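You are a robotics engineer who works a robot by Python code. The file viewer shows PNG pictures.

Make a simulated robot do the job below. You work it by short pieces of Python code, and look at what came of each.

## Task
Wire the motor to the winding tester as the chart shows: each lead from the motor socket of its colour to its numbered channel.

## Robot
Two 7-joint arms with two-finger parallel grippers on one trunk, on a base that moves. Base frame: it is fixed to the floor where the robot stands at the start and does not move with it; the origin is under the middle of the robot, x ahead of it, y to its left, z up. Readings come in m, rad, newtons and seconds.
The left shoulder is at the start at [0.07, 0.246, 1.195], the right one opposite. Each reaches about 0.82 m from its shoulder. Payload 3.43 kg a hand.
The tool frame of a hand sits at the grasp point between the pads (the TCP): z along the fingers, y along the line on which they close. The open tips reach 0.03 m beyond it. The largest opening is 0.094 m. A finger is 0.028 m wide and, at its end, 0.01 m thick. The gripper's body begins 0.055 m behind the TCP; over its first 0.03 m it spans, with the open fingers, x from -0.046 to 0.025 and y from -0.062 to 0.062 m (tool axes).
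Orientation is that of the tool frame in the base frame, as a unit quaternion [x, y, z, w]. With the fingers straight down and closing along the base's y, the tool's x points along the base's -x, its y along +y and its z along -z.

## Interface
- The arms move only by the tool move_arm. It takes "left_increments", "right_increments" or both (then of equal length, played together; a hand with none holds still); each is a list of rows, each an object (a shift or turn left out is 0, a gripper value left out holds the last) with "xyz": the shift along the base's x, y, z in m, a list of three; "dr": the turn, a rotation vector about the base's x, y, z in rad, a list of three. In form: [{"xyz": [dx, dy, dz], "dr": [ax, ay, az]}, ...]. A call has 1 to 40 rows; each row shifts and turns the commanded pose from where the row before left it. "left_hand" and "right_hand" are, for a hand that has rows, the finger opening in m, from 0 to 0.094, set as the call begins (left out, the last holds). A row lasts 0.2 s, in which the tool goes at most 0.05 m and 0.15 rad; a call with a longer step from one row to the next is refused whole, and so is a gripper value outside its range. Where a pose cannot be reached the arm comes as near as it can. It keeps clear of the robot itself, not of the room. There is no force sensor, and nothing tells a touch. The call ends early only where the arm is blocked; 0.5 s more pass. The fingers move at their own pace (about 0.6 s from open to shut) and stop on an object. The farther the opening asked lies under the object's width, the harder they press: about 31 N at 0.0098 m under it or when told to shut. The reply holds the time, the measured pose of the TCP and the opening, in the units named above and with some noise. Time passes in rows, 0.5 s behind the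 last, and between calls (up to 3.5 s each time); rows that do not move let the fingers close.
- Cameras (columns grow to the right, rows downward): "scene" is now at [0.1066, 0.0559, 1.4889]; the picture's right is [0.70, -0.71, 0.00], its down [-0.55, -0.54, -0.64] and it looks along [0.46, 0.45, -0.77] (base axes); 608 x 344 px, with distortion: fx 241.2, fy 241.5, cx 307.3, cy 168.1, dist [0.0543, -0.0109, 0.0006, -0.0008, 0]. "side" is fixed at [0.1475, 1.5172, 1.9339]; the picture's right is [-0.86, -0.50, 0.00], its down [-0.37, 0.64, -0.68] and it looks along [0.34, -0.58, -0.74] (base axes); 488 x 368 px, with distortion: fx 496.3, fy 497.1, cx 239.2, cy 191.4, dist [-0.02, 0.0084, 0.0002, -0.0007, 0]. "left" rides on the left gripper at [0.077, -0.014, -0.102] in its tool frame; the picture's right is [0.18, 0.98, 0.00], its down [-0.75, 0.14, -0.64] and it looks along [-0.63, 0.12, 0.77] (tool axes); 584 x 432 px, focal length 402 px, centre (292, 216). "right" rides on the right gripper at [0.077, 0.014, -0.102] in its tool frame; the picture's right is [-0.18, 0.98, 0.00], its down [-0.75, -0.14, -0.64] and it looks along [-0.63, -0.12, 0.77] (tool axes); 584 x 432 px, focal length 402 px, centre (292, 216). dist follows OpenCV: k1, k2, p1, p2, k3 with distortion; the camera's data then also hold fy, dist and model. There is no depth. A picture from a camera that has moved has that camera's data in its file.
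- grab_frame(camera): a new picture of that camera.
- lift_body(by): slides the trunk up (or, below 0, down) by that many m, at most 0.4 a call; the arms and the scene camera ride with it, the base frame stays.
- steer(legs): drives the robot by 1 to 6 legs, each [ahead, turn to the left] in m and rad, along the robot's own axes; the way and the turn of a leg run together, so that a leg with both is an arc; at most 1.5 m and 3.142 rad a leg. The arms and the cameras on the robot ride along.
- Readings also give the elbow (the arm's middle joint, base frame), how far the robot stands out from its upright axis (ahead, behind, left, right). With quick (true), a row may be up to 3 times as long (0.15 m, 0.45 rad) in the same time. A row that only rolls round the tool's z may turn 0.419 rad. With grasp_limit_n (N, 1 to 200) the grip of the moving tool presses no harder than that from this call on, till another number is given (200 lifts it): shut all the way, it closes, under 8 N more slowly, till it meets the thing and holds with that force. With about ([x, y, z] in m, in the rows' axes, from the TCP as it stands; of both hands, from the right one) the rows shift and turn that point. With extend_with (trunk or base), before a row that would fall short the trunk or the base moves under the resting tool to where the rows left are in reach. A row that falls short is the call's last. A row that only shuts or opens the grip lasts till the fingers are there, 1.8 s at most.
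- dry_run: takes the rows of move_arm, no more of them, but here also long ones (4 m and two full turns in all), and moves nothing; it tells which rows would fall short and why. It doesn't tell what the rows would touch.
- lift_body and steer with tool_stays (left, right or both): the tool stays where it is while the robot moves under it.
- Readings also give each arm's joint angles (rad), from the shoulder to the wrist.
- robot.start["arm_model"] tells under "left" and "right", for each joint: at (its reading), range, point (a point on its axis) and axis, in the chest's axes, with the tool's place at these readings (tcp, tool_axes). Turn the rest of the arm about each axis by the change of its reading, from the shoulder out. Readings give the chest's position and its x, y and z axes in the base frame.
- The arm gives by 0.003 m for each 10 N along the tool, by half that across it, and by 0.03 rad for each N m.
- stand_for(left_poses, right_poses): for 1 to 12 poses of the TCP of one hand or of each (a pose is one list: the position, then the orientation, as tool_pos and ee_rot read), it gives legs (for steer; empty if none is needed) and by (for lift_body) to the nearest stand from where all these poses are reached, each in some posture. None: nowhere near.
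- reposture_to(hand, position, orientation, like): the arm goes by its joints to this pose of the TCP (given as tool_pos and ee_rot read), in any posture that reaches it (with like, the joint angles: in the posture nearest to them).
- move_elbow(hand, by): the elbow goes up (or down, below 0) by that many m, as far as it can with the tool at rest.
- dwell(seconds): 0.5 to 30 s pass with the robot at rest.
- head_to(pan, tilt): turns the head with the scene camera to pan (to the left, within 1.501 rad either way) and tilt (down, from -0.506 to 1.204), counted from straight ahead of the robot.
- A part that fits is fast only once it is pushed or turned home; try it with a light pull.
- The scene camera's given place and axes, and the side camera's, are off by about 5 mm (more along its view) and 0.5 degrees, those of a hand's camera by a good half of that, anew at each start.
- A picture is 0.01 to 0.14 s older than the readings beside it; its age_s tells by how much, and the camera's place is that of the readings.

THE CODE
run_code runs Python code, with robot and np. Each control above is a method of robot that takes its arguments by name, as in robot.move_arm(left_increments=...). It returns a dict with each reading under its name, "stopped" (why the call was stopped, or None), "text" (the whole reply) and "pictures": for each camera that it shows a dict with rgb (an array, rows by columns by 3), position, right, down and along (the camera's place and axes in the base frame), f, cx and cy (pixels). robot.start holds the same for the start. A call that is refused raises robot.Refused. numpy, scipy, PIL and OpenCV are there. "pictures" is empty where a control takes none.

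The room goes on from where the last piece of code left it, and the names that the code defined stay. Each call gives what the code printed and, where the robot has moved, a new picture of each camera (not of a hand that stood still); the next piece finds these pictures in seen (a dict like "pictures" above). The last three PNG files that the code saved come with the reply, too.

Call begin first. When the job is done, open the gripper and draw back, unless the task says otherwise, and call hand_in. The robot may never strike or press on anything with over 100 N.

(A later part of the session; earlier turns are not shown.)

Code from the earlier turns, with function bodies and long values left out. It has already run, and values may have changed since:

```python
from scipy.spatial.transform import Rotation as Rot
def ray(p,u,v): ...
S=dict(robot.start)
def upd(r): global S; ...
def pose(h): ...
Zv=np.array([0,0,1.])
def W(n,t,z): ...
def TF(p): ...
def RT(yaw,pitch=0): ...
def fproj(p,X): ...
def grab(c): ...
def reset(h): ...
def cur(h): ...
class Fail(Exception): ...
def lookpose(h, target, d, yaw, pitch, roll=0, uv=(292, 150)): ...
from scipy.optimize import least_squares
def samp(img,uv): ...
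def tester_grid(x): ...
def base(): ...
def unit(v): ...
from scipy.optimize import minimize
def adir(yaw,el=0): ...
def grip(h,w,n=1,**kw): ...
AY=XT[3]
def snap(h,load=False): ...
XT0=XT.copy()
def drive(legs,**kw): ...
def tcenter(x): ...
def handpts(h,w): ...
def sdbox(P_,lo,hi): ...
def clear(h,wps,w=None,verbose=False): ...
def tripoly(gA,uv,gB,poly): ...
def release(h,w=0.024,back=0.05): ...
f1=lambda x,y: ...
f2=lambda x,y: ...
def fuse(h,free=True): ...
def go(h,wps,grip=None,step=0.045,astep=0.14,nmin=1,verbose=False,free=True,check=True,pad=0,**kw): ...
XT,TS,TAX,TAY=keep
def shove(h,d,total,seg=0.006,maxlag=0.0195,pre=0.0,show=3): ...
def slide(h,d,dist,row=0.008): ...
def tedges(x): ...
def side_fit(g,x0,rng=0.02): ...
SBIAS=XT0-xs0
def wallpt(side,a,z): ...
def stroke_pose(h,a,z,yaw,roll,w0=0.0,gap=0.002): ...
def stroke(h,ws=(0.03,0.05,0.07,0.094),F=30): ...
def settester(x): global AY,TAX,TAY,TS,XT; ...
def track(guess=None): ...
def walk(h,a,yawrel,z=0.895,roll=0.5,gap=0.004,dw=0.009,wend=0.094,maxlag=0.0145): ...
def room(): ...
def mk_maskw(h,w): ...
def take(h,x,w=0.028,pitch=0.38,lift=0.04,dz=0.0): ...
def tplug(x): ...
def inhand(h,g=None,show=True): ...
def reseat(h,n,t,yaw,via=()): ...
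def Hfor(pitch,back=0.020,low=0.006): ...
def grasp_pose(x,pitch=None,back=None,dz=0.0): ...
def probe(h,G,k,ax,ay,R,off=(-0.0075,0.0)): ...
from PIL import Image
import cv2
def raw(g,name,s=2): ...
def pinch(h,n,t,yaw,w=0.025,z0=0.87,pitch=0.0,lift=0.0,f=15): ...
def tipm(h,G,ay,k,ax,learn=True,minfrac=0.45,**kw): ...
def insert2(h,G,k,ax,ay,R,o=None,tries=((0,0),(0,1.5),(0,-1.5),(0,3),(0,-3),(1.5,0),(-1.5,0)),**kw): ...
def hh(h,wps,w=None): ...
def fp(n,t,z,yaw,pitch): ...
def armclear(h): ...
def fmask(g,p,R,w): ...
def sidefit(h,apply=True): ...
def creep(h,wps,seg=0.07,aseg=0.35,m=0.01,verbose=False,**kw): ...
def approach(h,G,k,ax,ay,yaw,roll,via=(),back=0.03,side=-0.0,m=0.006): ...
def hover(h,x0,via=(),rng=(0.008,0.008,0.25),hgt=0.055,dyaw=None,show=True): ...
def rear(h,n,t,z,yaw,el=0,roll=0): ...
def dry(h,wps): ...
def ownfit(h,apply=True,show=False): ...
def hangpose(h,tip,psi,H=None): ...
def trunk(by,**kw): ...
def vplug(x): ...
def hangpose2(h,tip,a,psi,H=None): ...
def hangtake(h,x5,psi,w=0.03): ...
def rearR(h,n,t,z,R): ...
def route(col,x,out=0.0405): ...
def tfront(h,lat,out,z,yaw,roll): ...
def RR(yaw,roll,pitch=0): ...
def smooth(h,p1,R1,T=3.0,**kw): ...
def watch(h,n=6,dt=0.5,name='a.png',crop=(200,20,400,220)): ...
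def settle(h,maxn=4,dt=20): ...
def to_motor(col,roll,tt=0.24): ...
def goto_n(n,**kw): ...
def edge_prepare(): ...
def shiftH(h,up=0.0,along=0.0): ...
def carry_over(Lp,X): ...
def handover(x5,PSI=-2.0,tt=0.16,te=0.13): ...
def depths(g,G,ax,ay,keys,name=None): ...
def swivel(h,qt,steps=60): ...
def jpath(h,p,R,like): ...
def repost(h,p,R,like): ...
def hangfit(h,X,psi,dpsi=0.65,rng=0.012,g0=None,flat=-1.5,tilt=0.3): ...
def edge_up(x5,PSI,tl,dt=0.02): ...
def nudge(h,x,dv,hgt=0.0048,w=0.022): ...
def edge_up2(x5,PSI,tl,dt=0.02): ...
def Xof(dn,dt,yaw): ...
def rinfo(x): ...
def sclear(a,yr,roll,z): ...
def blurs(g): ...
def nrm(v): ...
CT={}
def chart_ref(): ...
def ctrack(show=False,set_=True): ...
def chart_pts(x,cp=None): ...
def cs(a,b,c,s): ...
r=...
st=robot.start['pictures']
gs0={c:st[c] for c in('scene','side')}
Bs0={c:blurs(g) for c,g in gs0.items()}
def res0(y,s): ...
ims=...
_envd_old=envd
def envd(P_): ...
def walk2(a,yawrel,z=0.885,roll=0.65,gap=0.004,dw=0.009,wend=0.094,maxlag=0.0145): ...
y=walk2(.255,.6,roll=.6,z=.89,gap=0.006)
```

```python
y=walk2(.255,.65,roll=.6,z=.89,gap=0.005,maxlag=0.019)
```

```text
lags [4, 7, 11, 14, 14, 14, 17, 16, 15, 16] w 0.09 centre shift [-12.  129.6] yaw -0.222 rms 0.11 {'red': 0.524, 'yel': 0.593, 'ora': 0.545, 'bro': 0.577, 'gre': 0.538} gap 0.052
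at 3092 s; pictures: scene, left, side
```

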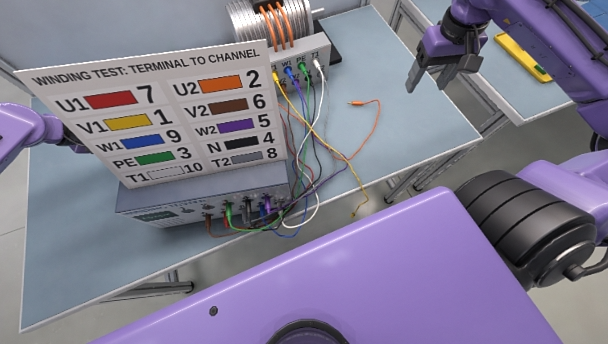

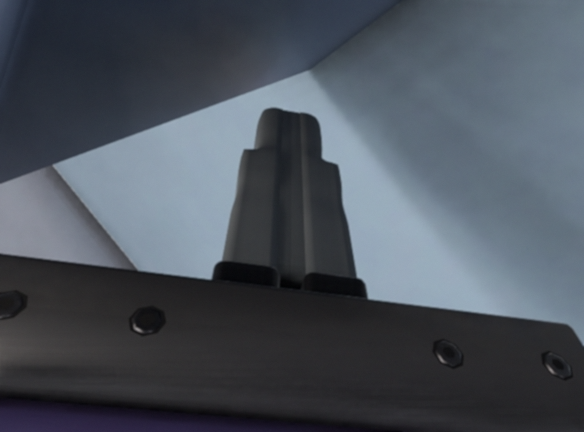

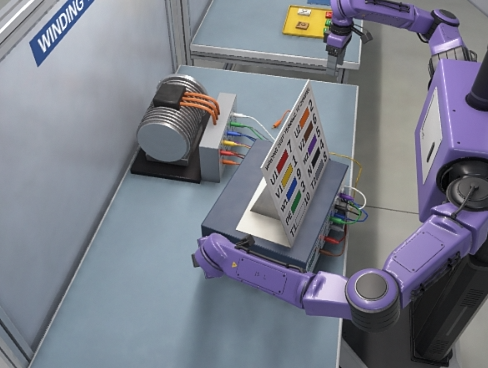

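```python
for i in range(2): y=walk2(.028,-.55,gap=0.005,maxlag=0.019)
Image.fromarray(grab('side')['rgb']).save('a.png')
y=walk2(.255,.65,roll=.6,z=.89,gap=0.005,maxlag=0.019)
```

```text
lags [3, 5, 8, 10, 11, 13, 13, 14, 15, 14] w 0.09 centre shift [-16.8 123.5] yaw -0.178 rms 0.12 {'red': 0.52, 'yel': 0.587, 'ora': 0.541, 'bro': 0.571, 'gre': 0.529} gap 0.049
lags [1, 4, 6, 8, 11, 13, 13, 14, 15, 14] w 0.0898 centre shift [-20.7 117.7] yaw -0.141 rms 0.16 {'red': 0.517, 'yel': 0.583, 'ora': 0.537, 'bro': 0.566, 'gre': 0.522} gap 0.046
STOPPED: stopped in row 1 (left hand): the arm was blocked; the commanded pose is now the measured one
stopped in row 1 (left hand): the arm was blocked; the commanded pose is now the measured one
lags [2, 3, 7, 10, 12, 14, 14, 15, 15, 18] w 0.089 centre shift [-16.8 113. ] yaw -0.170 rms 0.13 {'red': 0.522, 'yel': 0.583, 'ora': 0.539, 'bro': 0.566, 'gre': 0.523} gap 0.046
at 3139 s; pictures: scene, left, side, a.png
```

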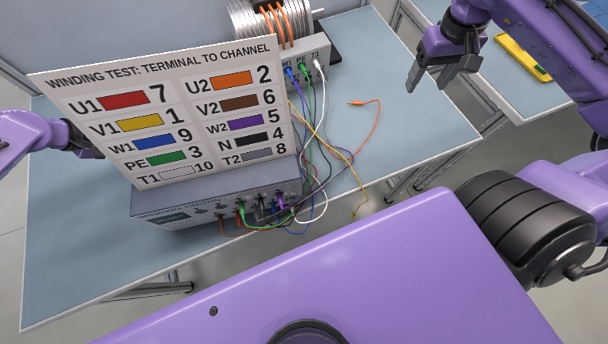

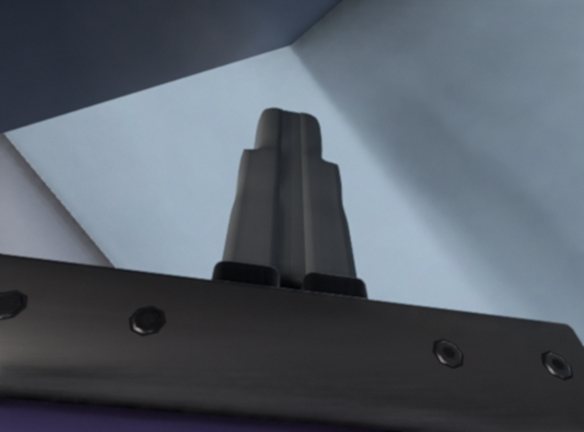

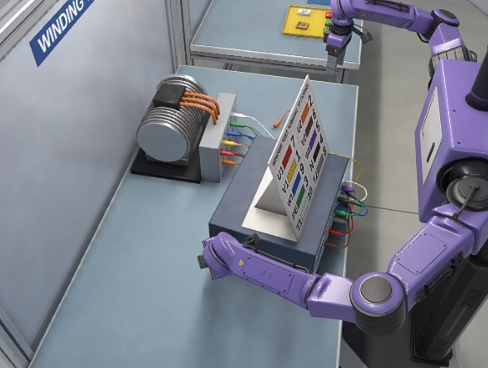

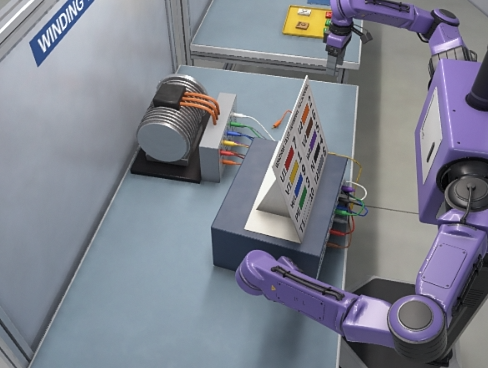

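```python
for i in range(2): y=walk2(.028,-.55,gap=0.000,maxlag=0.0168)
Image.fromarray(grab('side')['rgb']).save('a.png')
y=walk2(.258,.7,roll=.6,z=.89,gap=0.001,maxlag=0.0168)
```

```text
!! off left [ 0.7 -5.7 -1.7] [-0.007  0.003 -0.008]
lags [3, 6, 7, 9, 12, 13, 13, 13, 13, 13] w 0.0901 centre shift [-22.5 105.9] yaw -0.125 rms 0.17 {'red': 0.52, 'yel': 0.58, 'ora': 0.536, 'bro': 0.561, 'gre': 0.516} gap 0.044
lags [1, 2, 6, 9, 10, 12, 14, 14, 13, 13] w 0.0899 centre shift [-27.2  99.8] yaw -0.088 rms 0.21 {'red': 0.519, 'yel': 0.577, 'ora': 0.534, 'bro': 0.558, 'gre': 0.51} gap 0.043
lags [2, 6, 8, 10, 12, 14, 14, 15, 15, 15] w 0.0901 centre shift [-21.2  94.6] yaw -0.125 rms 0.17 {'red': 0.526, 'yel': 0.577, 'ora': 0.537, 'bro': 0.558, 'gre': 0.51} gap 0.041
at 3181 s; pictures: scene, left, side, a.png
```

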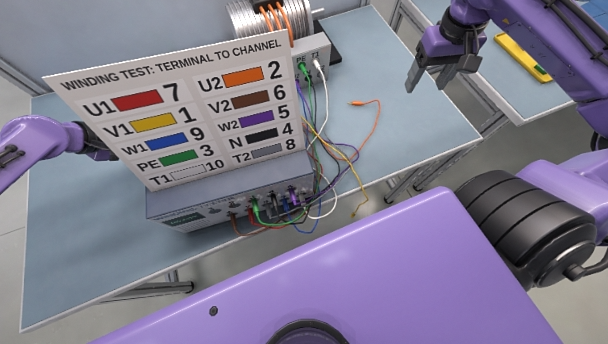

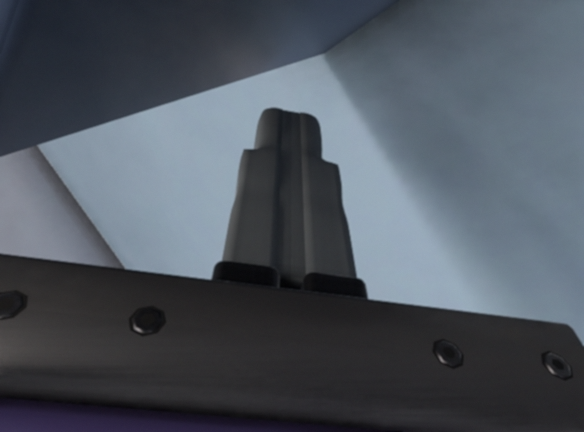

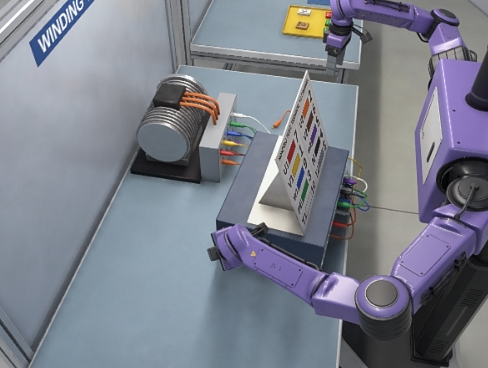

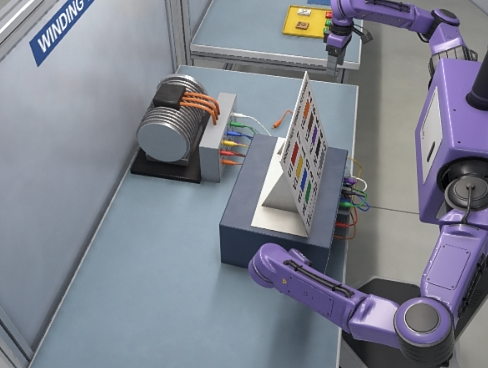

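```python
yc=y.copy()
creep('left',[(cur('left')[0]+0.04*TAY,None),(W(0.66,0.90,1.0),RT(0.0,0.1)),(W(0.50,0.98,1.05),RT(-0.5,0.0))],seg=0.12,aseg=0.5)
xs,s1=side_fit(grab('side'),XT-SBIAS,0.015); xs=xs+SBIAS; print('side',np.round((tcenter(xs)-tcenter(XT0))*1000,1),xs[3],s1,'chart',yc,base())
p,R=lookpose('right',W(0.76,0.27,0.82),0.36,0.5,0.15,uv=(292,100)); print(TF(p),dry('right',[(p,R)]),clear('right',[(p,R)],0.094))
creep('right',[(p,R)],grip=0.094,seg=0.12)
```

```text
side [-35.4  83.7] -0.12912346667993485 7.679176330566406 chart [-0.0212  0.0946 -0.1247] (array([0.2321, 0.4241]), np.float64(-0.00401616665362825), np.float64(1.1968))
[0.6667 0.2344 1.035 ] ok {'tester': 0.039, 'chart': -0.002, 'arm-chart': 0.011}
Traceback (most recent call last):
  File "code302", line 5, in <module>
    creep('right',[(p,R)],grip=0.094,seg=0.12)
    ~~~~~^^^^^^^^^^^^^^^^^^^^^^^^^^^^^^^^^^^^^
  File "code145", line 10, in creep
    safe(h,wp,m=m,**kw); ac=armclear(h)
    ~~~~^^^^^^^^^^^^^^^
  File "code58", line 39, in safe
    if bad: raise Fail('too close %s'%wv)
            ^^^^^^^^^^^^^^^^^^^^^^^^^^^^^
Fail: too close {'tester': 0.039, 'chart': -0.002, 'arm-chart': 0.011}
at 3190 s; pictures: scene, right, left, side
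```

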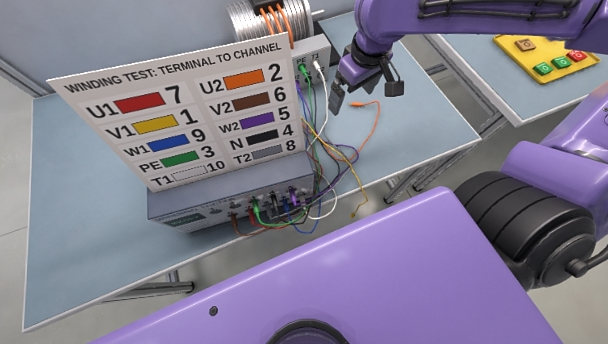

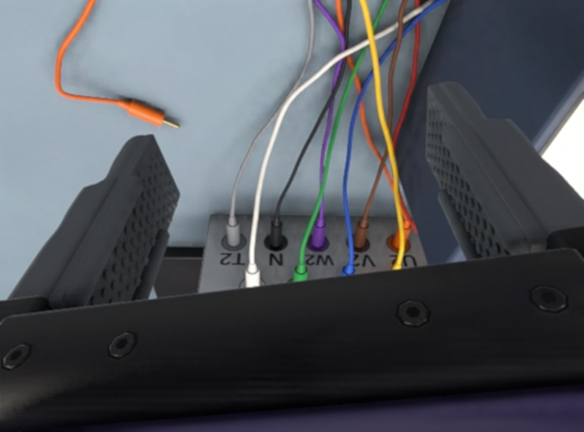

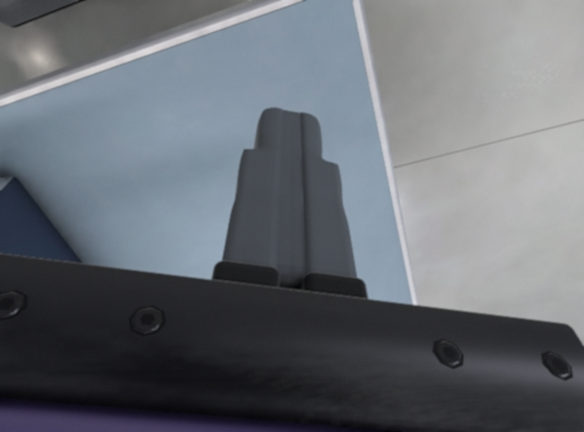

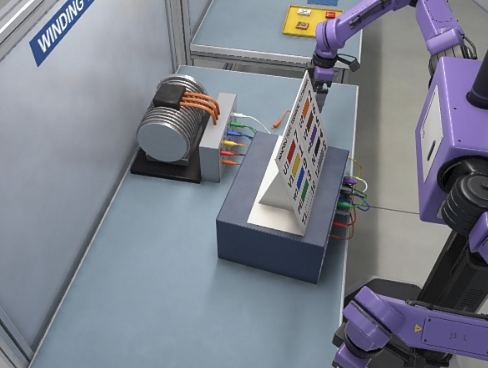

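```python
def boxpts(x):
    G,ax,ay=tester_grid(x); O=G[10].copy(); O[2]=0; s_=np.linspace(0,1,25)[:,None]
    V=lambda a,l,z:O+ax*a+ay*l+Zv*z; A=(0,.28);L=(-.0335,.3165);Z=(.8004,.9685); E=[]
    for l in L:
        for z in Z: E.append(V(0,l,z)+(V(.28,l,z)-V(0,l,z))*s_)
    for a in A:
        for z in Z: E.append(V(a,L[0],z)+(V(a,L[1],z)-V(a,L[0],z))*s_)
        for l in L: E.append(V(a,l,Z[0])+(V(a,l,Z[1])-V(a,l,Z[0]))*s_[::2])
    return np.vstack(E+[np.array(list(G.values()))])
def over(g,xs_,box,s=4):
    x0,y0,x1,y1=box; im=cv2.resize(g['rgb'][y0:y1,x0:x1],None,fx=s,fy=s,interpolation=cv2.INTER_CUBIC)
    for x,col in zip(xs_,[(0,255,255),(255,0,255)]):
        for u,v in fproj(g,boxpts(x)): cv2.circle(im,(int((u-x0+.5)*s),int((v-y0+.5)*s)),1,col,-1)
    return Image.fromarray(im)
over(grab('side'),[xs,XT],(200,110,380,300),5).save('a.png'); over(grab('scene'),[xs,XT],(130,130,350,260),5).save('b.png')
```

```text
at 3190 s; pictures: a.png, b.png
```

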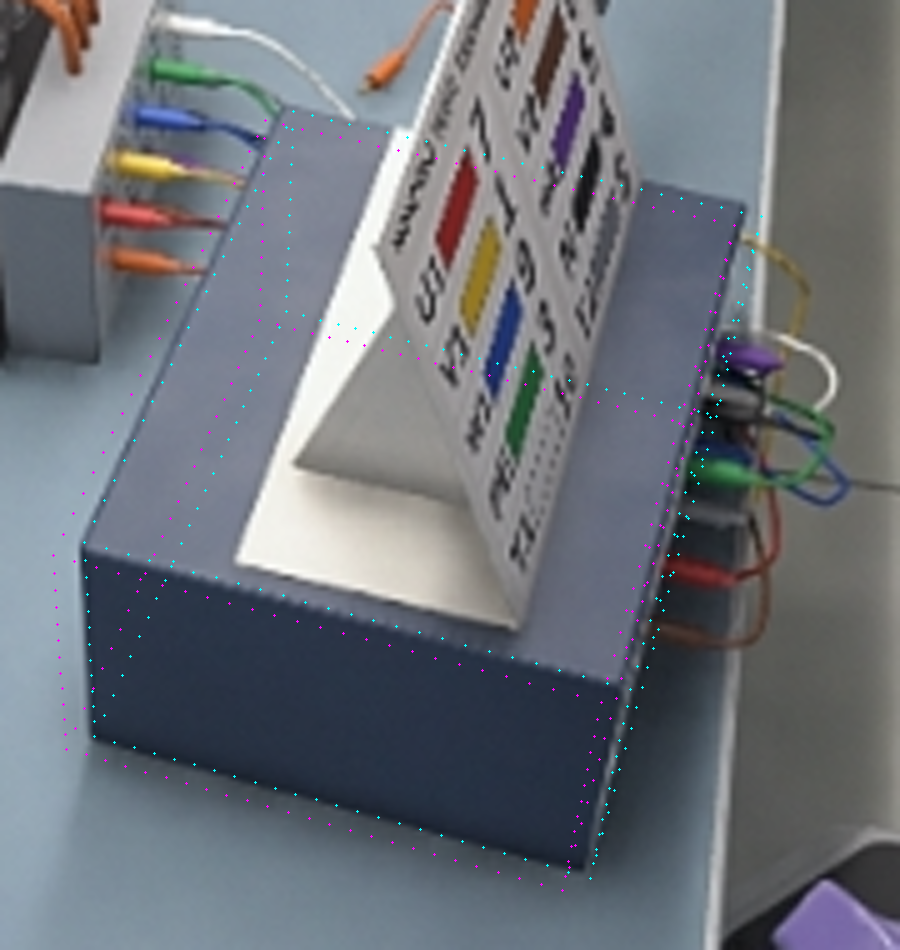

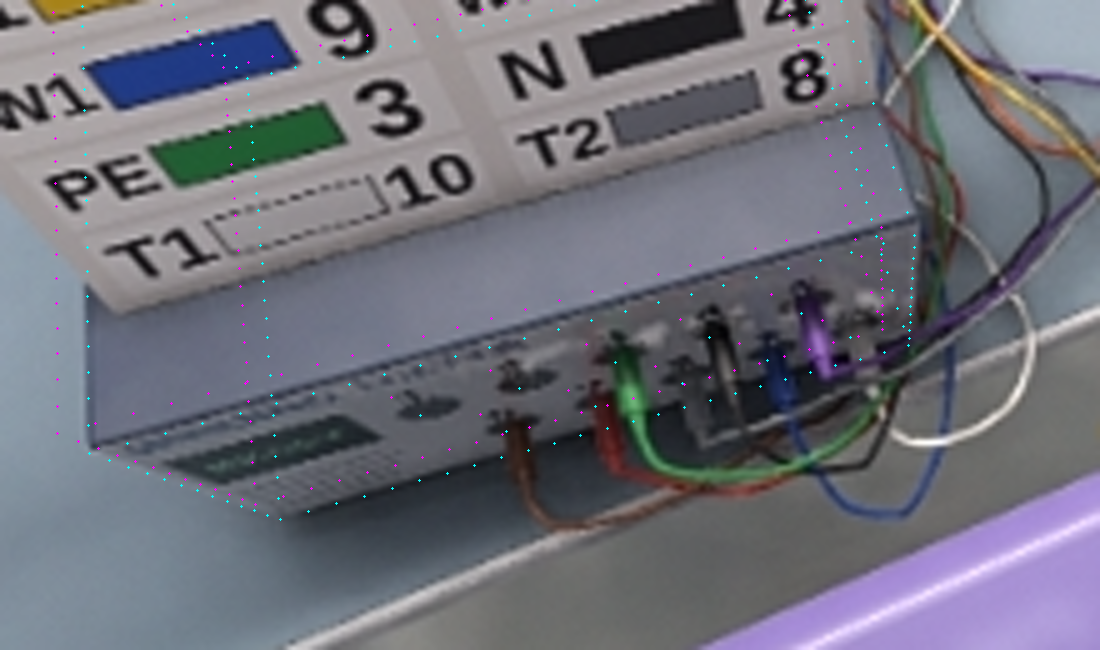

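```python
def edges2(x,cam):
    G,ax,ay=tester_grid(x); O=G[10].copy(); O[2]=0
    c=lambda a,b,z:O+ax*a+ay*b+Zv*z
    f,bk,r_,l,z0,z1=0.0005,0.2795,-0.0335,0.3165,0.8004,0.9685
    if cam=='side': E=[(c(bk,0.22,z1),c(bk,r_,z1)),(c(bk,r_,z1),c(0.22,r_,z1)),(c(0.04,r_,z1),c(f,r_,z1)),(c(f,0.25,z1),c(f,0.05,z1)),(c(bk,l,z1),c(f,l,z1)),(c(f,l,z0),c(bk,l,z0))]
    else: E=[(c(f,l,z1),c(f,0.05,z1)),(c(f,l,z0),c(f,l,z1)),(c(f,l,z0),c(f,0.2,z0)),(c(f,l,z1),c(0.06,l,z1)),(c(f,r_,z1),c(0.05,r_,z1))]
    s_=np.linspace(0.08,0.92,16)[:,None]
    return np.vstack([a+(b-a)*s_ for a,b in E]),np.vstack([np.tile(unit(b-a),(16,1)) for a,b in E])
EB={'side':np.zeros(3),'scene':np.zeros(3)}
def efit(gs,y0,rng=0.012,n=500):
    ims={c:g['rgb'].astype(np.float32) for c,g in gs.items()}
    def sc(d_,d):
        t=0
        for c,g in gs.items():
            P_,D_=edges2(Xof(*(y0+d_*[1,1,5]+EB[c])),c); uv=fproj(g,P_); t_=unit(fproj(g,P_+D_*0.001)-uv); nn=t_[:,::-1]*[1,-1]
            t+=np.sqrt(np.minimum(np.linalg.norm(samp(ims[c],uv+nn*d)-samp(ims[c],uv-nn*d),axis=1),90)+4).mean()
        return t/len(gs)
    rs=np.random.default_rng(0); cc=[np.zeros(3)]+[rs.uniform(-rng,rng,3) for i in range(n)]; d_=cc[int(np.argmax([sc(v,2.0) for v in cc]))]
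    for d,k in((1.6,0.003),(0.9,0.001)):
        r=minimize(lambda v:-sc(v,d),d_,method='Nelder-Mead',options={'initial_simplex':d_+np.vstack([np.zeros(3),k*np.eye(3)]),'xatol':5e-5}); d_=r.x
    return y0+d_*[1,1,5],-r.fun
YT=np.r_[tcenter(xs)-tcenter(XT0),xs[3]]; YC=yc.copy()
for c in EB:
    yy,s_=efit({c:grab(c)},YT,0.005,200); print(c,yy,s_); EB[c]=yy-YT
print(efit({c:grab(c) for c in EB},YT+[0.006,-0.007,0.03]),YT)
settester(Xof(*YT))
HP=handpts('left',0.0); print([(round(z_,3),round(np.abs(HP[np.abs(HP[:,2]-z_)<1e-6][:,1]).max(),3)) for z_ in np.unique(HP[:,2])])
```

```text
side [-0.0333  0.0833 -0.0971] 6.375363826751709
scene [-0.0293  0.0849 -0.1137] 7.076623439788818
(array([-0.0354,  0.0837, -0.1292]), np.float64(6.723985195159912)) [-0.0354  0.0837 -0.1291]
Traceback (most recent call last):
  File "code304", line 27, in <module>
    HP=handpts('left',0.0); print([(round(z_,3),round(np.abs(HP[np.abs(HP[:,2]-z_)<1e-6][:,1]).max(),3)) for z_ in np.unique(HP[:,2])])
  File "code58", line 10, in handpts
    L=[boxpts((-.025,.025),(-.047,.047),(-.105,-.055)),boxpts((-.046,-.025),(-.017,.017),(-.1,-.058)),boxpts((.068,.102),(.014*s-.017,.014*s+.017),(-.132,-.095)),boxpts((-.033,.033),(-.033,.033),(-.16,-.105)),boxpts((.03,.09),(-.005,.005),(-.142,-.115))]
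       ~~~~~~^^^^^^^^^^^^^^^^^^^^^^^^^^^^^^^^^^^^^^^^^
TypeError: boxpts() takes 1 positional argument but 3 were given
at 3190 s; pictures: none, as the robot has not moved
```

```python
import linecache
tbox=boxpts
src=''.join(linecache.getlines('code58')); i=src.index('def boxpts'); j=src.index('\ndef ',i+5); print(src[i:j]); exec(src[i:j])
def over(g,xs_,box,s=4):
    x0,y0,x1,y1=box; im=cv2.resize(g['rgb'][y0:y1,x0:x1],None,fx=s,fy=s,interpolation=cv2.INTER_CUBIC)
    for x,col in zip(xs_,[(0,255,255),(255,0,255)]):
        for u,v in fproj(g,tbox(x)): cv2.circle(im,(int((u-x0+.5)*s),int((v-y0+.5)*s)),1,col,-1)
    return Image.fromarray(im)
# check that no other new name shadows an old helper
import re
old=set()
for k in range(1,231):
    s_=''.join(linecache.getlines('code%d'%k)); old|=set(re.findall(r'^def (\w+)',s_,re.M))
print([n for n in ('nudge','edge_up2','Xof','rinfo','sclear','chart_pts','blurs','nrm','chart_ref','ctrack','cs','res0','walk2','over','tbox','edges2','efit','st','best','gs','src','r','y','x','xs','yy','old') if n in old])
```

```text
[]
at 3190 s; pictures: none, as the robot has not moved
```

```python
def face_pose(lat,z,yr,gap,pitch=0.0):
    R=RT(AY+yr,pitch); cs_=R.apply([[x_,y_,0.03] for x_ in(-.014,.014) for y_ in(-.010,.010)]); c=cs_[np.argmax(cs_@TAX)]
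    O=TS[10].copy(); O[2]=0
    return O+TAY*lat+Zv*z-TAX*gap-c,R
p,R=face_pose(0.008,0.942,0.95,0.015)
wp=[(W(0.44,0.80,1.05),RT(-0.3,0)),(W(0.46,0.58,1.02),RT(0.3,0)),(p-0.03*TAX+0.03*Zv+0.04*TAY,R),(p,R)]
print(dry('left',wp),clear('left',wp,0.0),TF(p),hh('left',wp))
```

```text
left hand would fall short: row 1, 2, 3, 4 (row 1: joint 4 at its end (1 is at the shoulder); short by 0.066 m and 0.07 rad; another posture of the arm reaches the last p {'tester': 0.01, 'chart': 0.029} [0.4942 0.3488 0.972 ] 0.125
at 3190 s; pictures: scene, side
```

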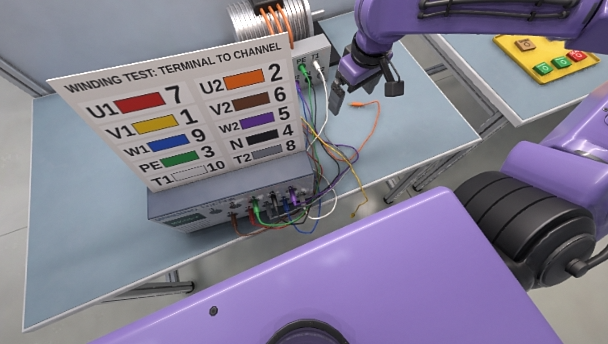

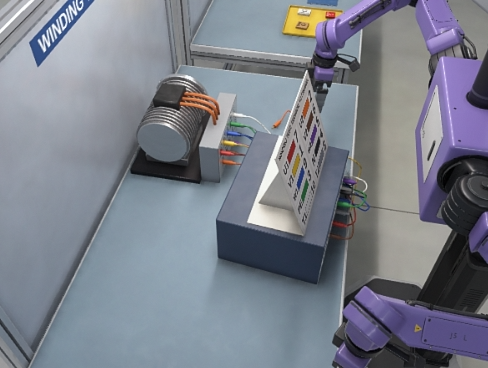

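```python
creep('right',[(W(0.60,0.10,1.05),RT(0.5,0.0))],grip=0.0)
goto_n(0.115)
yy,s_=efit({c:grab(c) for c in EB},YT,0.006); print(yy,s_)
p,R=face_pose(0.008,0.942,0.95,0.015)
wp=[(p-0.02*TAX+0.04*Zv-0.09*TAY,R),(p-0.01*TAX+0.02*Zv,R),(p,R)]
print(dry('right',wp),clear('right',wp,0.0))
creep('right',wp,m=0.005,step=0.02); print(np.round(S['right_joint angles'],2))
```

```text
base (array([0.115 , 0.4232]), np.float64(-0.004332391817491454), np.float64(1.1958))
[-0.0353  0.0834 -0.124 ] 6.887881755828857
ok {'tester': 0.01, 'chart': 0.029}
[ 2.12  0.49  0.95  2.13 -0.96 -1.23  0.94]
at 3203 s; pictures: scene, right, left, side
```

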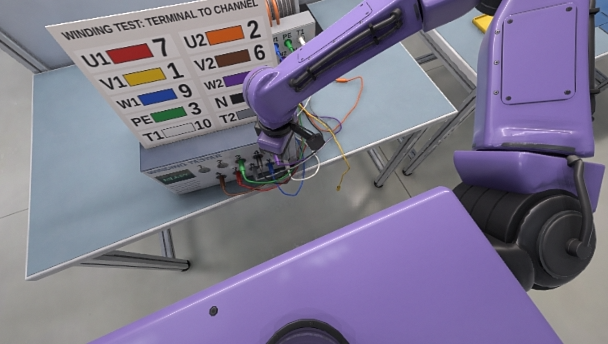

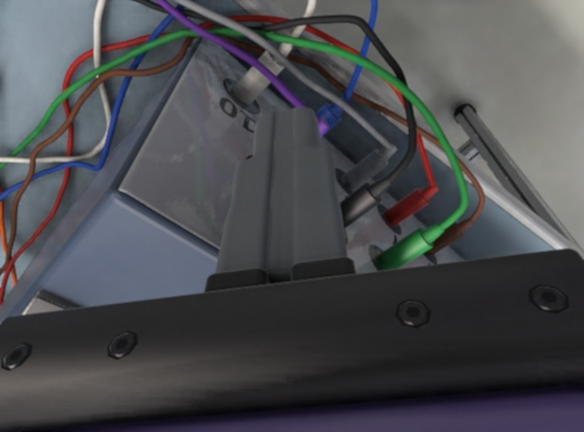

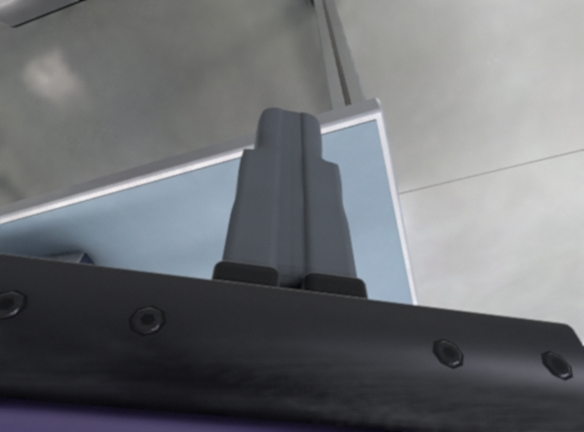

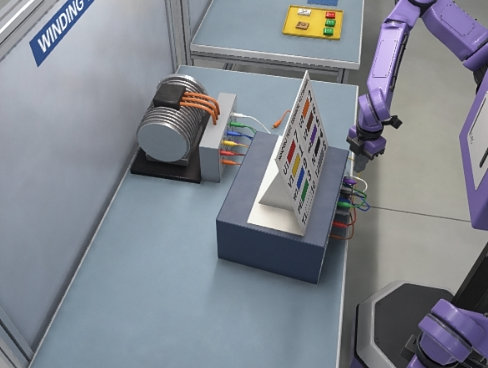

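```python
import io,contextlib
def state(mode='edge'):
    global YT,YC
    if mode=='side':
        xs,s_=side_fit(grab('side'),XT-SBIAS,0.015); xs=xs+SBIAS; yt=np.r_[tcenter(xs)-tcenter(XT0),xs[3]]
    else: yt,s_=efit({c:grab(c) for c in EB},YT,0.014,700)
    settester(Xof(*(YC+yt-YT)))
    with contextlib.redirect_stdout(io.StringIO()): YC=ctrack(set_=False)
    YT=yt; settester(Xof(*YT)); ri=rinfo(XT)
    print('tester',np.round(YT[:2]*1000,1),'yaw %.3f'%YT[2],'(%.1f)'%s_,'chart',np.round((YC[:2]-[-.0136,.0177])*1000,1),'turn %.3f'%(YC[2]+.057),ri[0],ri[3])
def stroke(h,dw=0.009,wend=0.094,maxlag=0.0165):
    lags=[]
    for w in np.arange(0.013,wend+1e-6,dw):
        r=upd(robot.move_arm(**{h+'_increments':[{'xyz':[0,0,0]}],h+'_hand':float(min(w,0.094))}))
        lag=np.linalg.norm(pose(h)[0]-cur(h)[0]); lags.append(round(lag*1000))
        if r['stopped']: reset(h); break
        if lag>maxlag: break
    print('lags',lags,'w',S[h+'_grip_width'],end=' ')
def facewalk(lat=0.008,yr=0.95,gap=0.001,wend=0.094,z=0.942):
    p,R=face_pose(lat,z,yr,gap); cl=clear('right',[(p,R)])
    if any(v<0.008 for k,v in cl.items() if k!='tester'): raise Fail(str(cl))
    go('right',[(p,R)],step=0.01,pad=1,free=False); stroke('right',wend=wend)
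    Image.fromarray(grab('right')['rgb']).save('a.png'); grip('right',0.0,2); state('side')
facewalk()
```

```text
STOPPED: stopped in row 1 (right hand): the arm was blocked; the commanded pose is now the measured one
lags [1, 2, 7, 9, 13, 13, 12, 12, 17] w 0.0827 tester [-31.  78.] yaw -0.090 (7.7) chart [-4.6 72.6] turn -0.029 {'red': 0.536, 'yel': 0.58, 'ora': 0.545, 'bro': 0.558, 'gre': 0.506} gap 0.045
at 3215 s; pictures: scene, right, side, a.png
```

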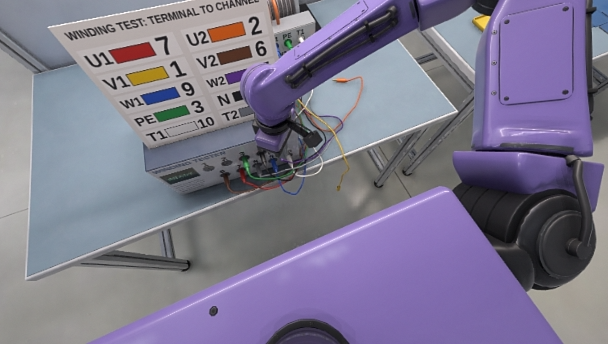

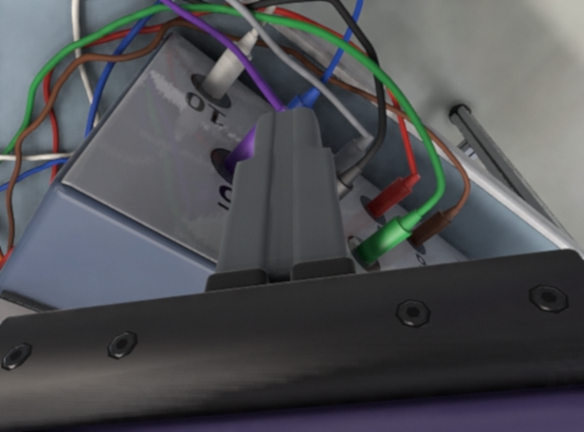

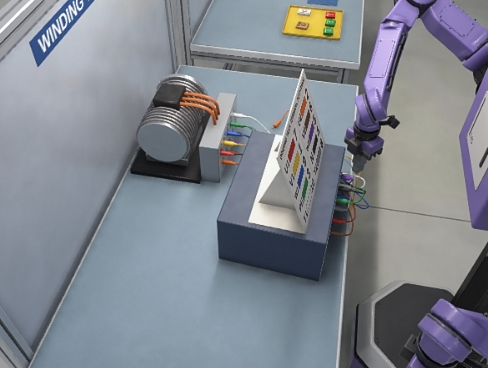

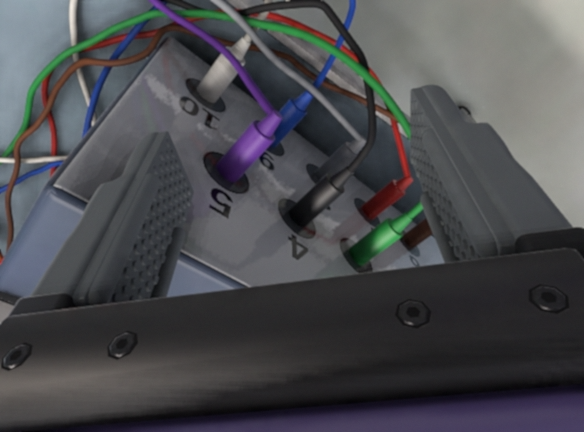

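```python
def facewalk(lat=0.004,yr=0.9,gap=-0.002,wend=0.094,z=0.942):
    p,R=face_pose(lat,z,yr,gap); cl=clear('right',[(p,R)])
    if any(v<0.008 for k,v in cl.items() if k!='tester'): raise Fail(str(cl))
    go('right',[(p,R)],step=0.01,pad=1,free=False); stroke('right',wend=wend,dw=0.006,maxlag=0.0155)
    Image.fromarray(grab('right')['rgb']).save('a.png'); grip('right',0.0,2); state('side')
facewalk(); facewalk()
```

```text
lags [5, 7, 7, 6, 4, 6, 8, 8, 8, 7, 8, 8, 8, 8] w 0.0865 tester [-22.   69.7] yaw -0.008 (7.6) chart [ 1.  66.5] turn 0.038 {'red': 0.52, 'yel': 0.555, 'ora': 0.524, 'bro': 0.533, 'gre': 0.478} gap 0.025
lags [6, 6, 7, 9, 3, 5, 8, 9, 9, 10, 10, 10, 9, 10] w 0.0862 tester [-12.   61.8] yaw 0.074 (7.3) chart [ 7.9 60.5] turn 0.104 {'red': 0.51, 'yel': 0.531, 'ora': 0.509, 'bro': 0.507, 'gre': 0.449} gap 0.001
at 3316 s; pictures: scene, right, side, a.png
```

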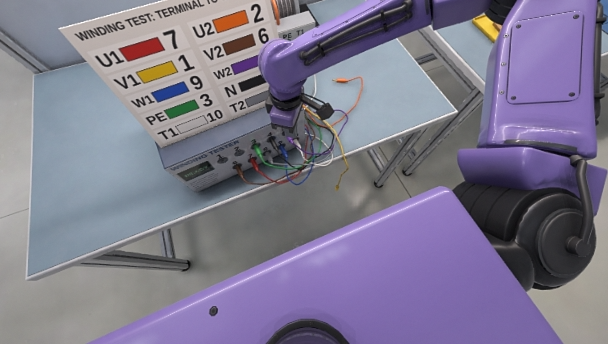

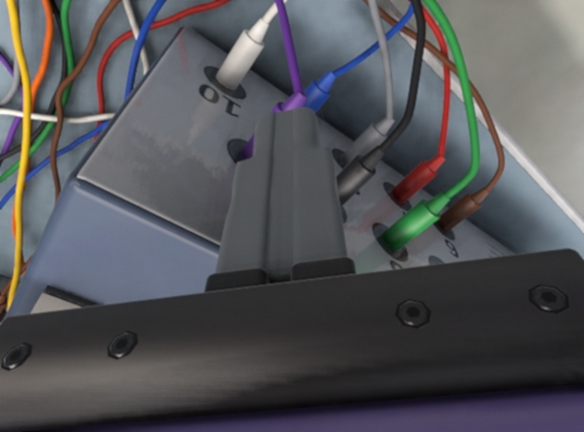

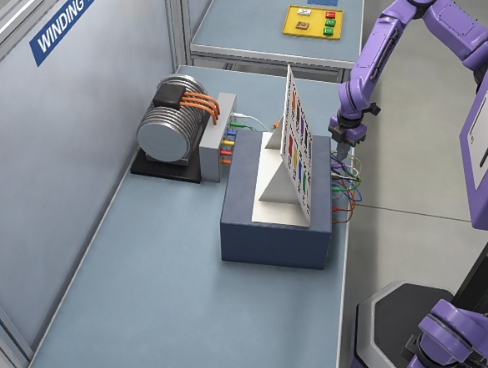

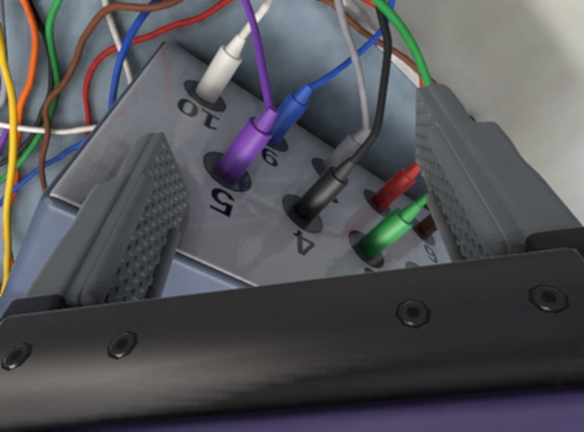

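```python
p,R=cur('right')
creep('right',[(p-0.025*TAX+0.04*Zv,None),(W(0.52,0.14,1.04),RT(0.9,0.1))],m=0.003,seg=0.1)
goto_n(0.20)
for yaw,pitch,d in [(1.5,0.3,0.30),(1.4,0.4,0.30),(1.2,0.3,0.3)]:
    p,R=lookpose('right',W(0.865,0.29,0.87),d,yaw,pitch,uv=(292,100)); print(TF(p),dry('right',[(p,R)]),clear('right',[(p,R)],0.06))
```

```text
!! off right [ 5.6 -1.6 -3.2] [0.003 0.003 0.004]
base (array([0.2   , 0.4224]), np.float64(-0.0033837171291004053), np.float64(1.195))
[0.8497 0.1999 1.0224] ok {'motor': 0.028}
[0.8383 0.1873 1.0125] ok {'mbox': 0.039, 'motor': 0.039}
[0.8237 0.2084 1.0224] ok {'chart': 0.036}
at 3323 s; pictures: scene, right, left, side
```

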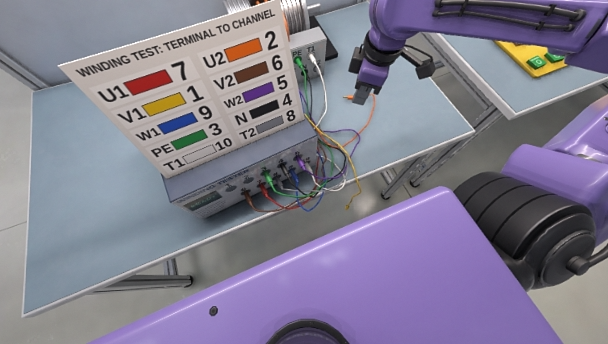

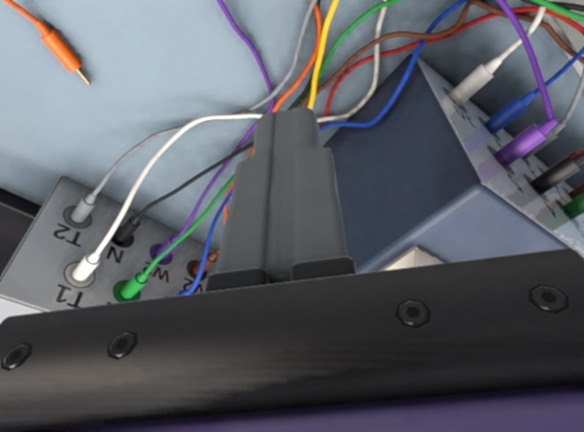

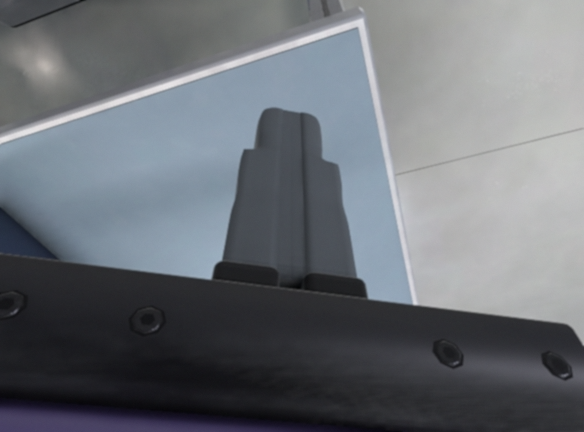

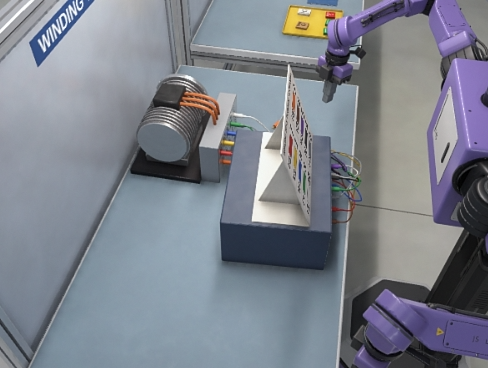

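```python
reset('right')
p,R=lookpose('right',W(0.872,0.29,0.87),0.30,1.55,0.3,uv=(292,100))
creep('right',[(W(0.72,0.09,1.05),RT(1.2,0.2)),(p,R)],grip=0.07,seg=0.1)
g=snap('right'); Image.fromarray(g['rgb'][0:260,160:420]).resize((1040,1040),Image.BICUBIC).save('a.png')
```

```text
at 3327 s; pictures: scene, right, side, a.png
```

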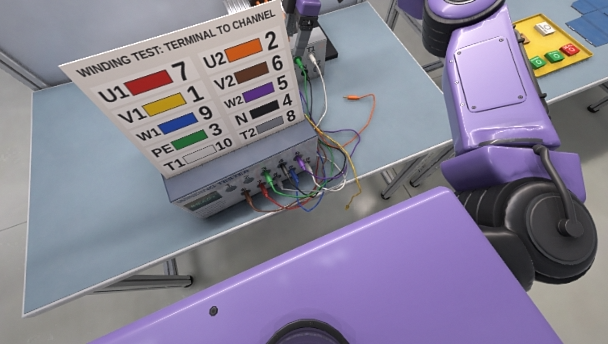

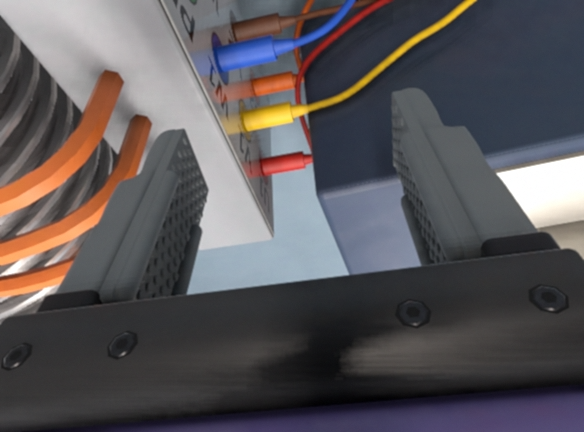

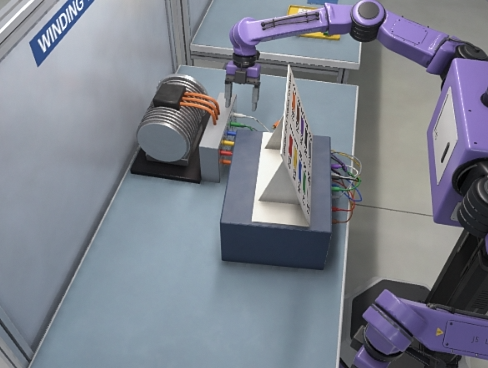

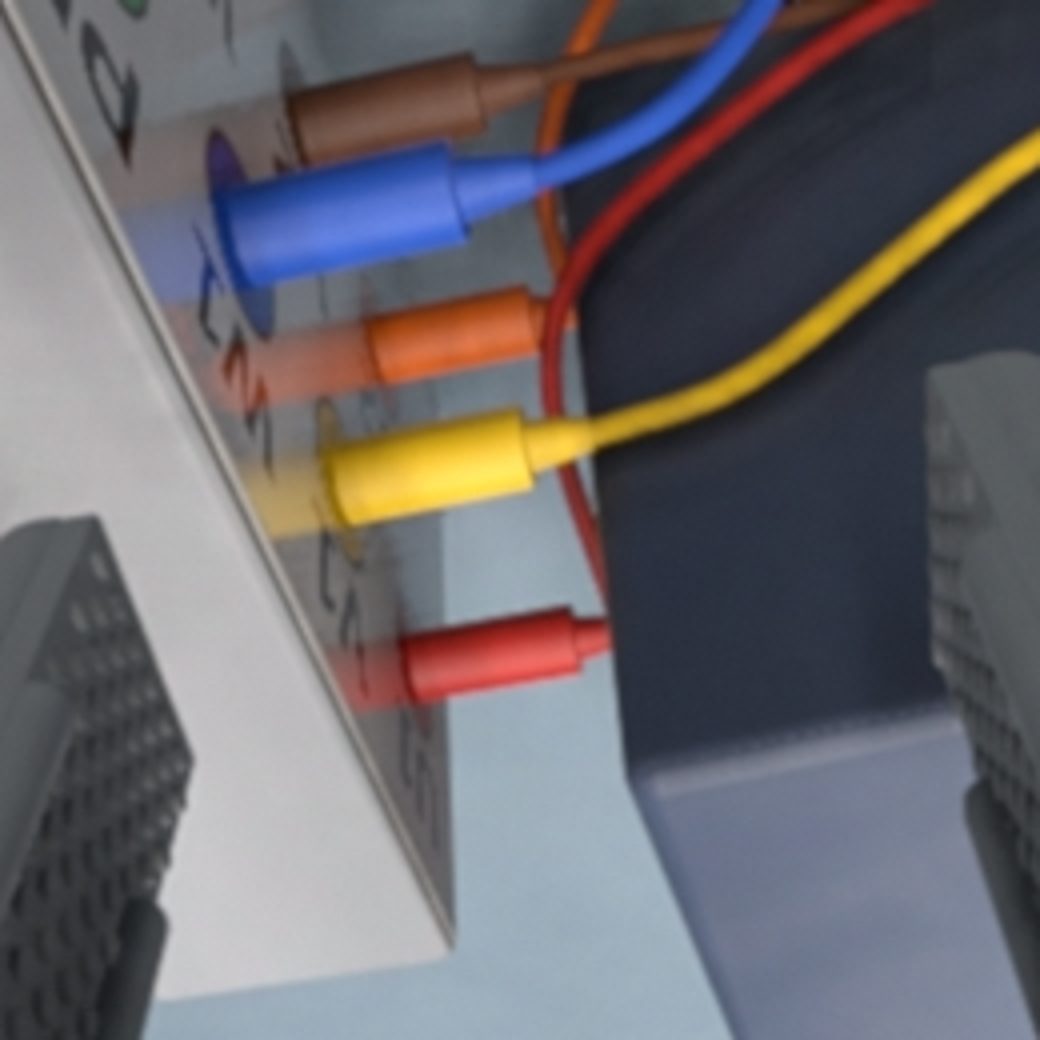

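```python
o_,r_=ray(g,317,193.8); print('K top',TF(o_+r_*(0.9685-o_[2])/r_[2]),'model',TF(wallpt('r',0.28,0.9685)))
def envd(P_):
    d=_envd_old(P_); G,ax,ay=tester_grid(Xof(*YC)); L=np.stack([(P_-G[10])@ax,(P_-G[10])@ay,P_[:,2]],1)
    c,s_=np.cos(0.35),np.sin(0.35); u=L[:,0]-0.0497+0.0425*(L[:,1]-0.14); v=L[:,2]-0.97
    d['chart']=np.minimum(np.minimum(sdbox(np.stack([u*c-v*s_,L[:,1],u*s_+v*c],1),(-.006,-.050,0),(.008,.294,.26)),sdbox(L,(.05,.02,.97),(.20,.22,1.09))),sdbox(L,(.05,-.045,.96),(.21,.29,.975)))
    return d
for a,yr,roll,z in [(.022,.6,.15,.94),(.022,.6,.3,.93),(.022,.6,.45,.915),(.022,.5,.3,.93)]:
    p,R=stroke_pose('right',a,z,AY+yr,roll,gap=.003); P_=p+R.apply(handpts('right',0.0)); P2=p+R.apply(handpts('right',0.06))
    print(a,yr,roll,z,{k:round(float(v.min()),3) for k,v in envd(P_).items() if k in('chart','tester')},round(float(envd(P2)['chart'].min()),3),np.round(TF(p),3))
```

```text
K top [0.8603 0.2767 0.9685] model [0.8579 0.2786 0.9685]
0.022 0.6 0.15 0.94 {'tester': 0.001, 'chart': 0.012} 0.012 [0.6   0.237 0.968]
0.022 0.6 0.3 0.93 {'tester': 0.002, 'chart': 0.01} 0.01 [0.602 0.234 0.956]
0.022 0.6 0.45 0.915 {'tester': 0.002, 'chart': 0.012} 0.012 [0.604 0.231 0.938]
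0.022 0.5 0.3 0.93 {'tester': 0.002, 'chart': 0.011} 0.011 [0.6   0.234 0.956]
at 3327 s; pictures: none, as the robot has not moved
```

```python
def wall_pose(side,a,z,yr,roll,lean,gap):
    sg=1 if side=='r' else -1; yaw=AY+yr
    R=Rot.from_rotvec(TAY*lean)*Rot.from_rotvec(adir(yaw)*roll*sg)*RT(yaw,0)
    cs_=R.apply([[x_,y_,0.03] for x_ in(-.014,.014) for y_ in(-.010,.010)]); c=cs_[np.argmax(sg*cs_@TAY)]
    return wallpt(side,a,z)-sg*TAY*gap-c,R
creep('right',[(W(0.78,0.09,1.05),RT(1.2,0.2)),(W(0.64,0.08,1.04),RT(0.7,0.2))],grip=0.0,seg=0.1)
goto_n(0.14)
p,R=wall_pose('r',.026,.942,.6,.15,-.25,.001)
wp=[(p-0.05*TAY+0.03*Zv,R),(p-0.012*TAY,R)]
print(dry('right',wp+[(p,R)]),clear('right',wp+[(p,R)],0.0))
creep('right',wp,m=0.004,step=0.02)
```

```text
base (array([0.1415, 0.424 ]), np.float64(-0.0030674928949221414), np.float64(1.1949))
ok {'tester': 0.001, 'chart': 0.029}
at 3338 s; pictures: scene, right, left, side
```

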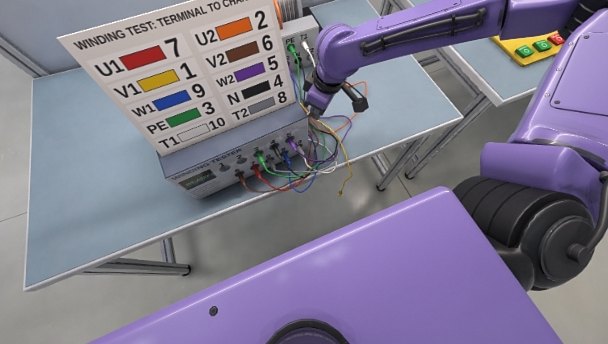

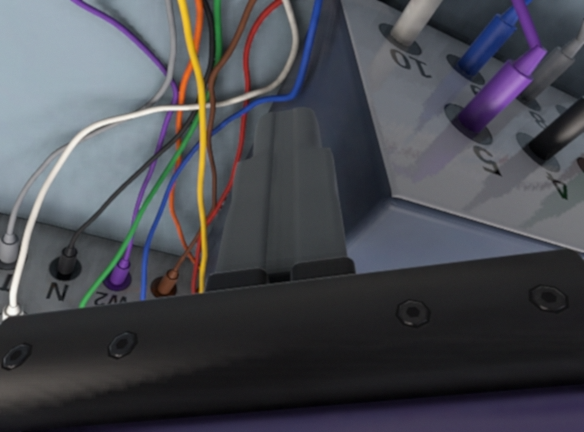

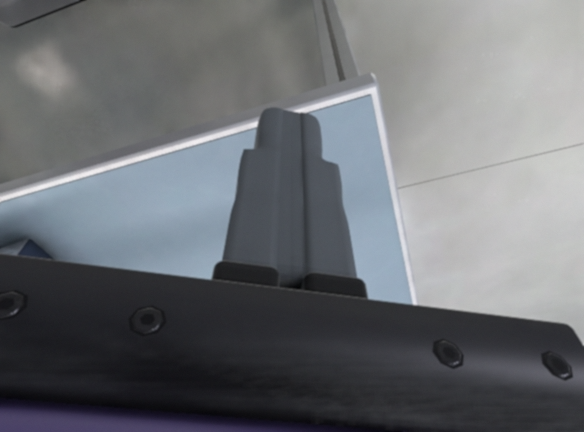

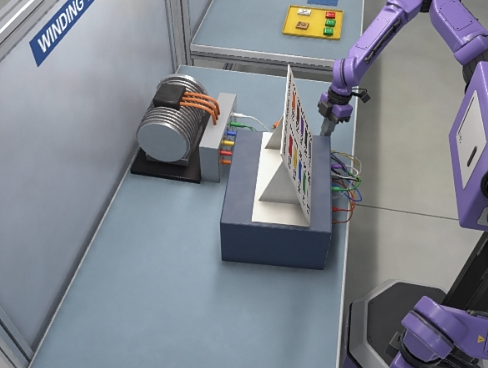

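```python
go('right',[(p,R)],step=0.01,pad=1,free=False); stroke('right',wend=0.062,dw=0.006,maxlag=0.015); grip('right',0.0,2); state('side')
```

```text
lags [8, 10, 12, 11, 12, 12, 12, 13, 13] w 0.0569 tester [-15.9  69.3] yaw 0.025 (7.6) chart [ 7.1 66. ] turn 0.063 {'red': 0.511, 'yel': 0.543, 'ora': 0.513, 'bro': 0.521, 'gre': 0.465} gap 0.013
at 3362 s; pictures: scene, right, side
```

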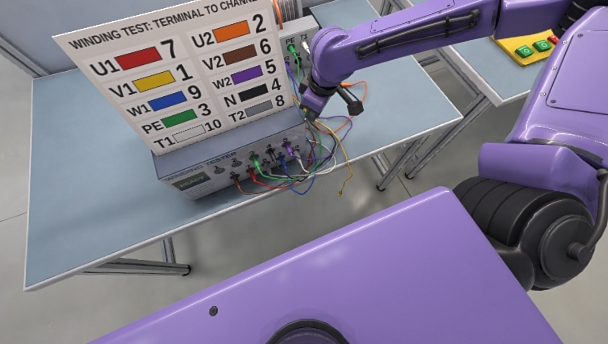

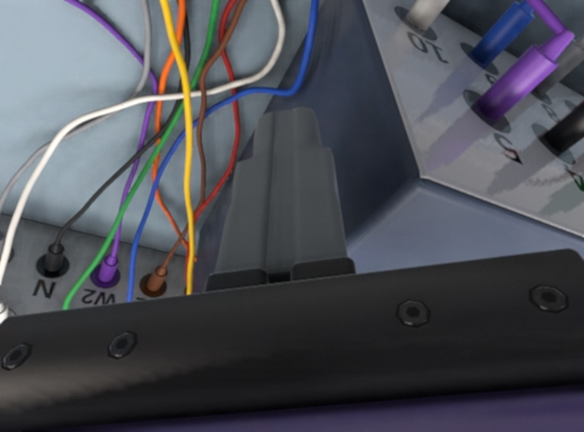

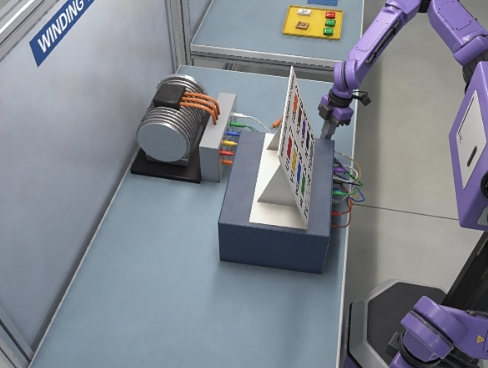

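```python
p,R=cur('right'); creep('right',[(p-0.04*TAY+0.03*Zv,None),(W(0.50,0.02,1.05),RT(0.2,0.1))],m=0.002,seg=0.1); reset('right')
goto_n(0.235)
p,R=wall_pose('l',.258,.905,.4,.5,0,.001)
wp=[(W(0.68,0.86,1.0),RT(0.2,0.1)),(p+0.07*TAY+0.03*Zv,R),(p+0.012*TAY,R)]
print(dry('left',wp+[(p,R)]),clear('left',wp+[(p,R)],0.0))
creep('left',wp,m=0.004,step=0.03,seg=0.1); print(armclear('left'))
```

```text
base (array([0.2364, 0.4224]), np.float64(-0.0018026009544363508), np.float64(1.1954))
ok {'tester': -0.001, 'chart': 0.036}
{}
at 3378 s; pictures: scene, right, left, side
```

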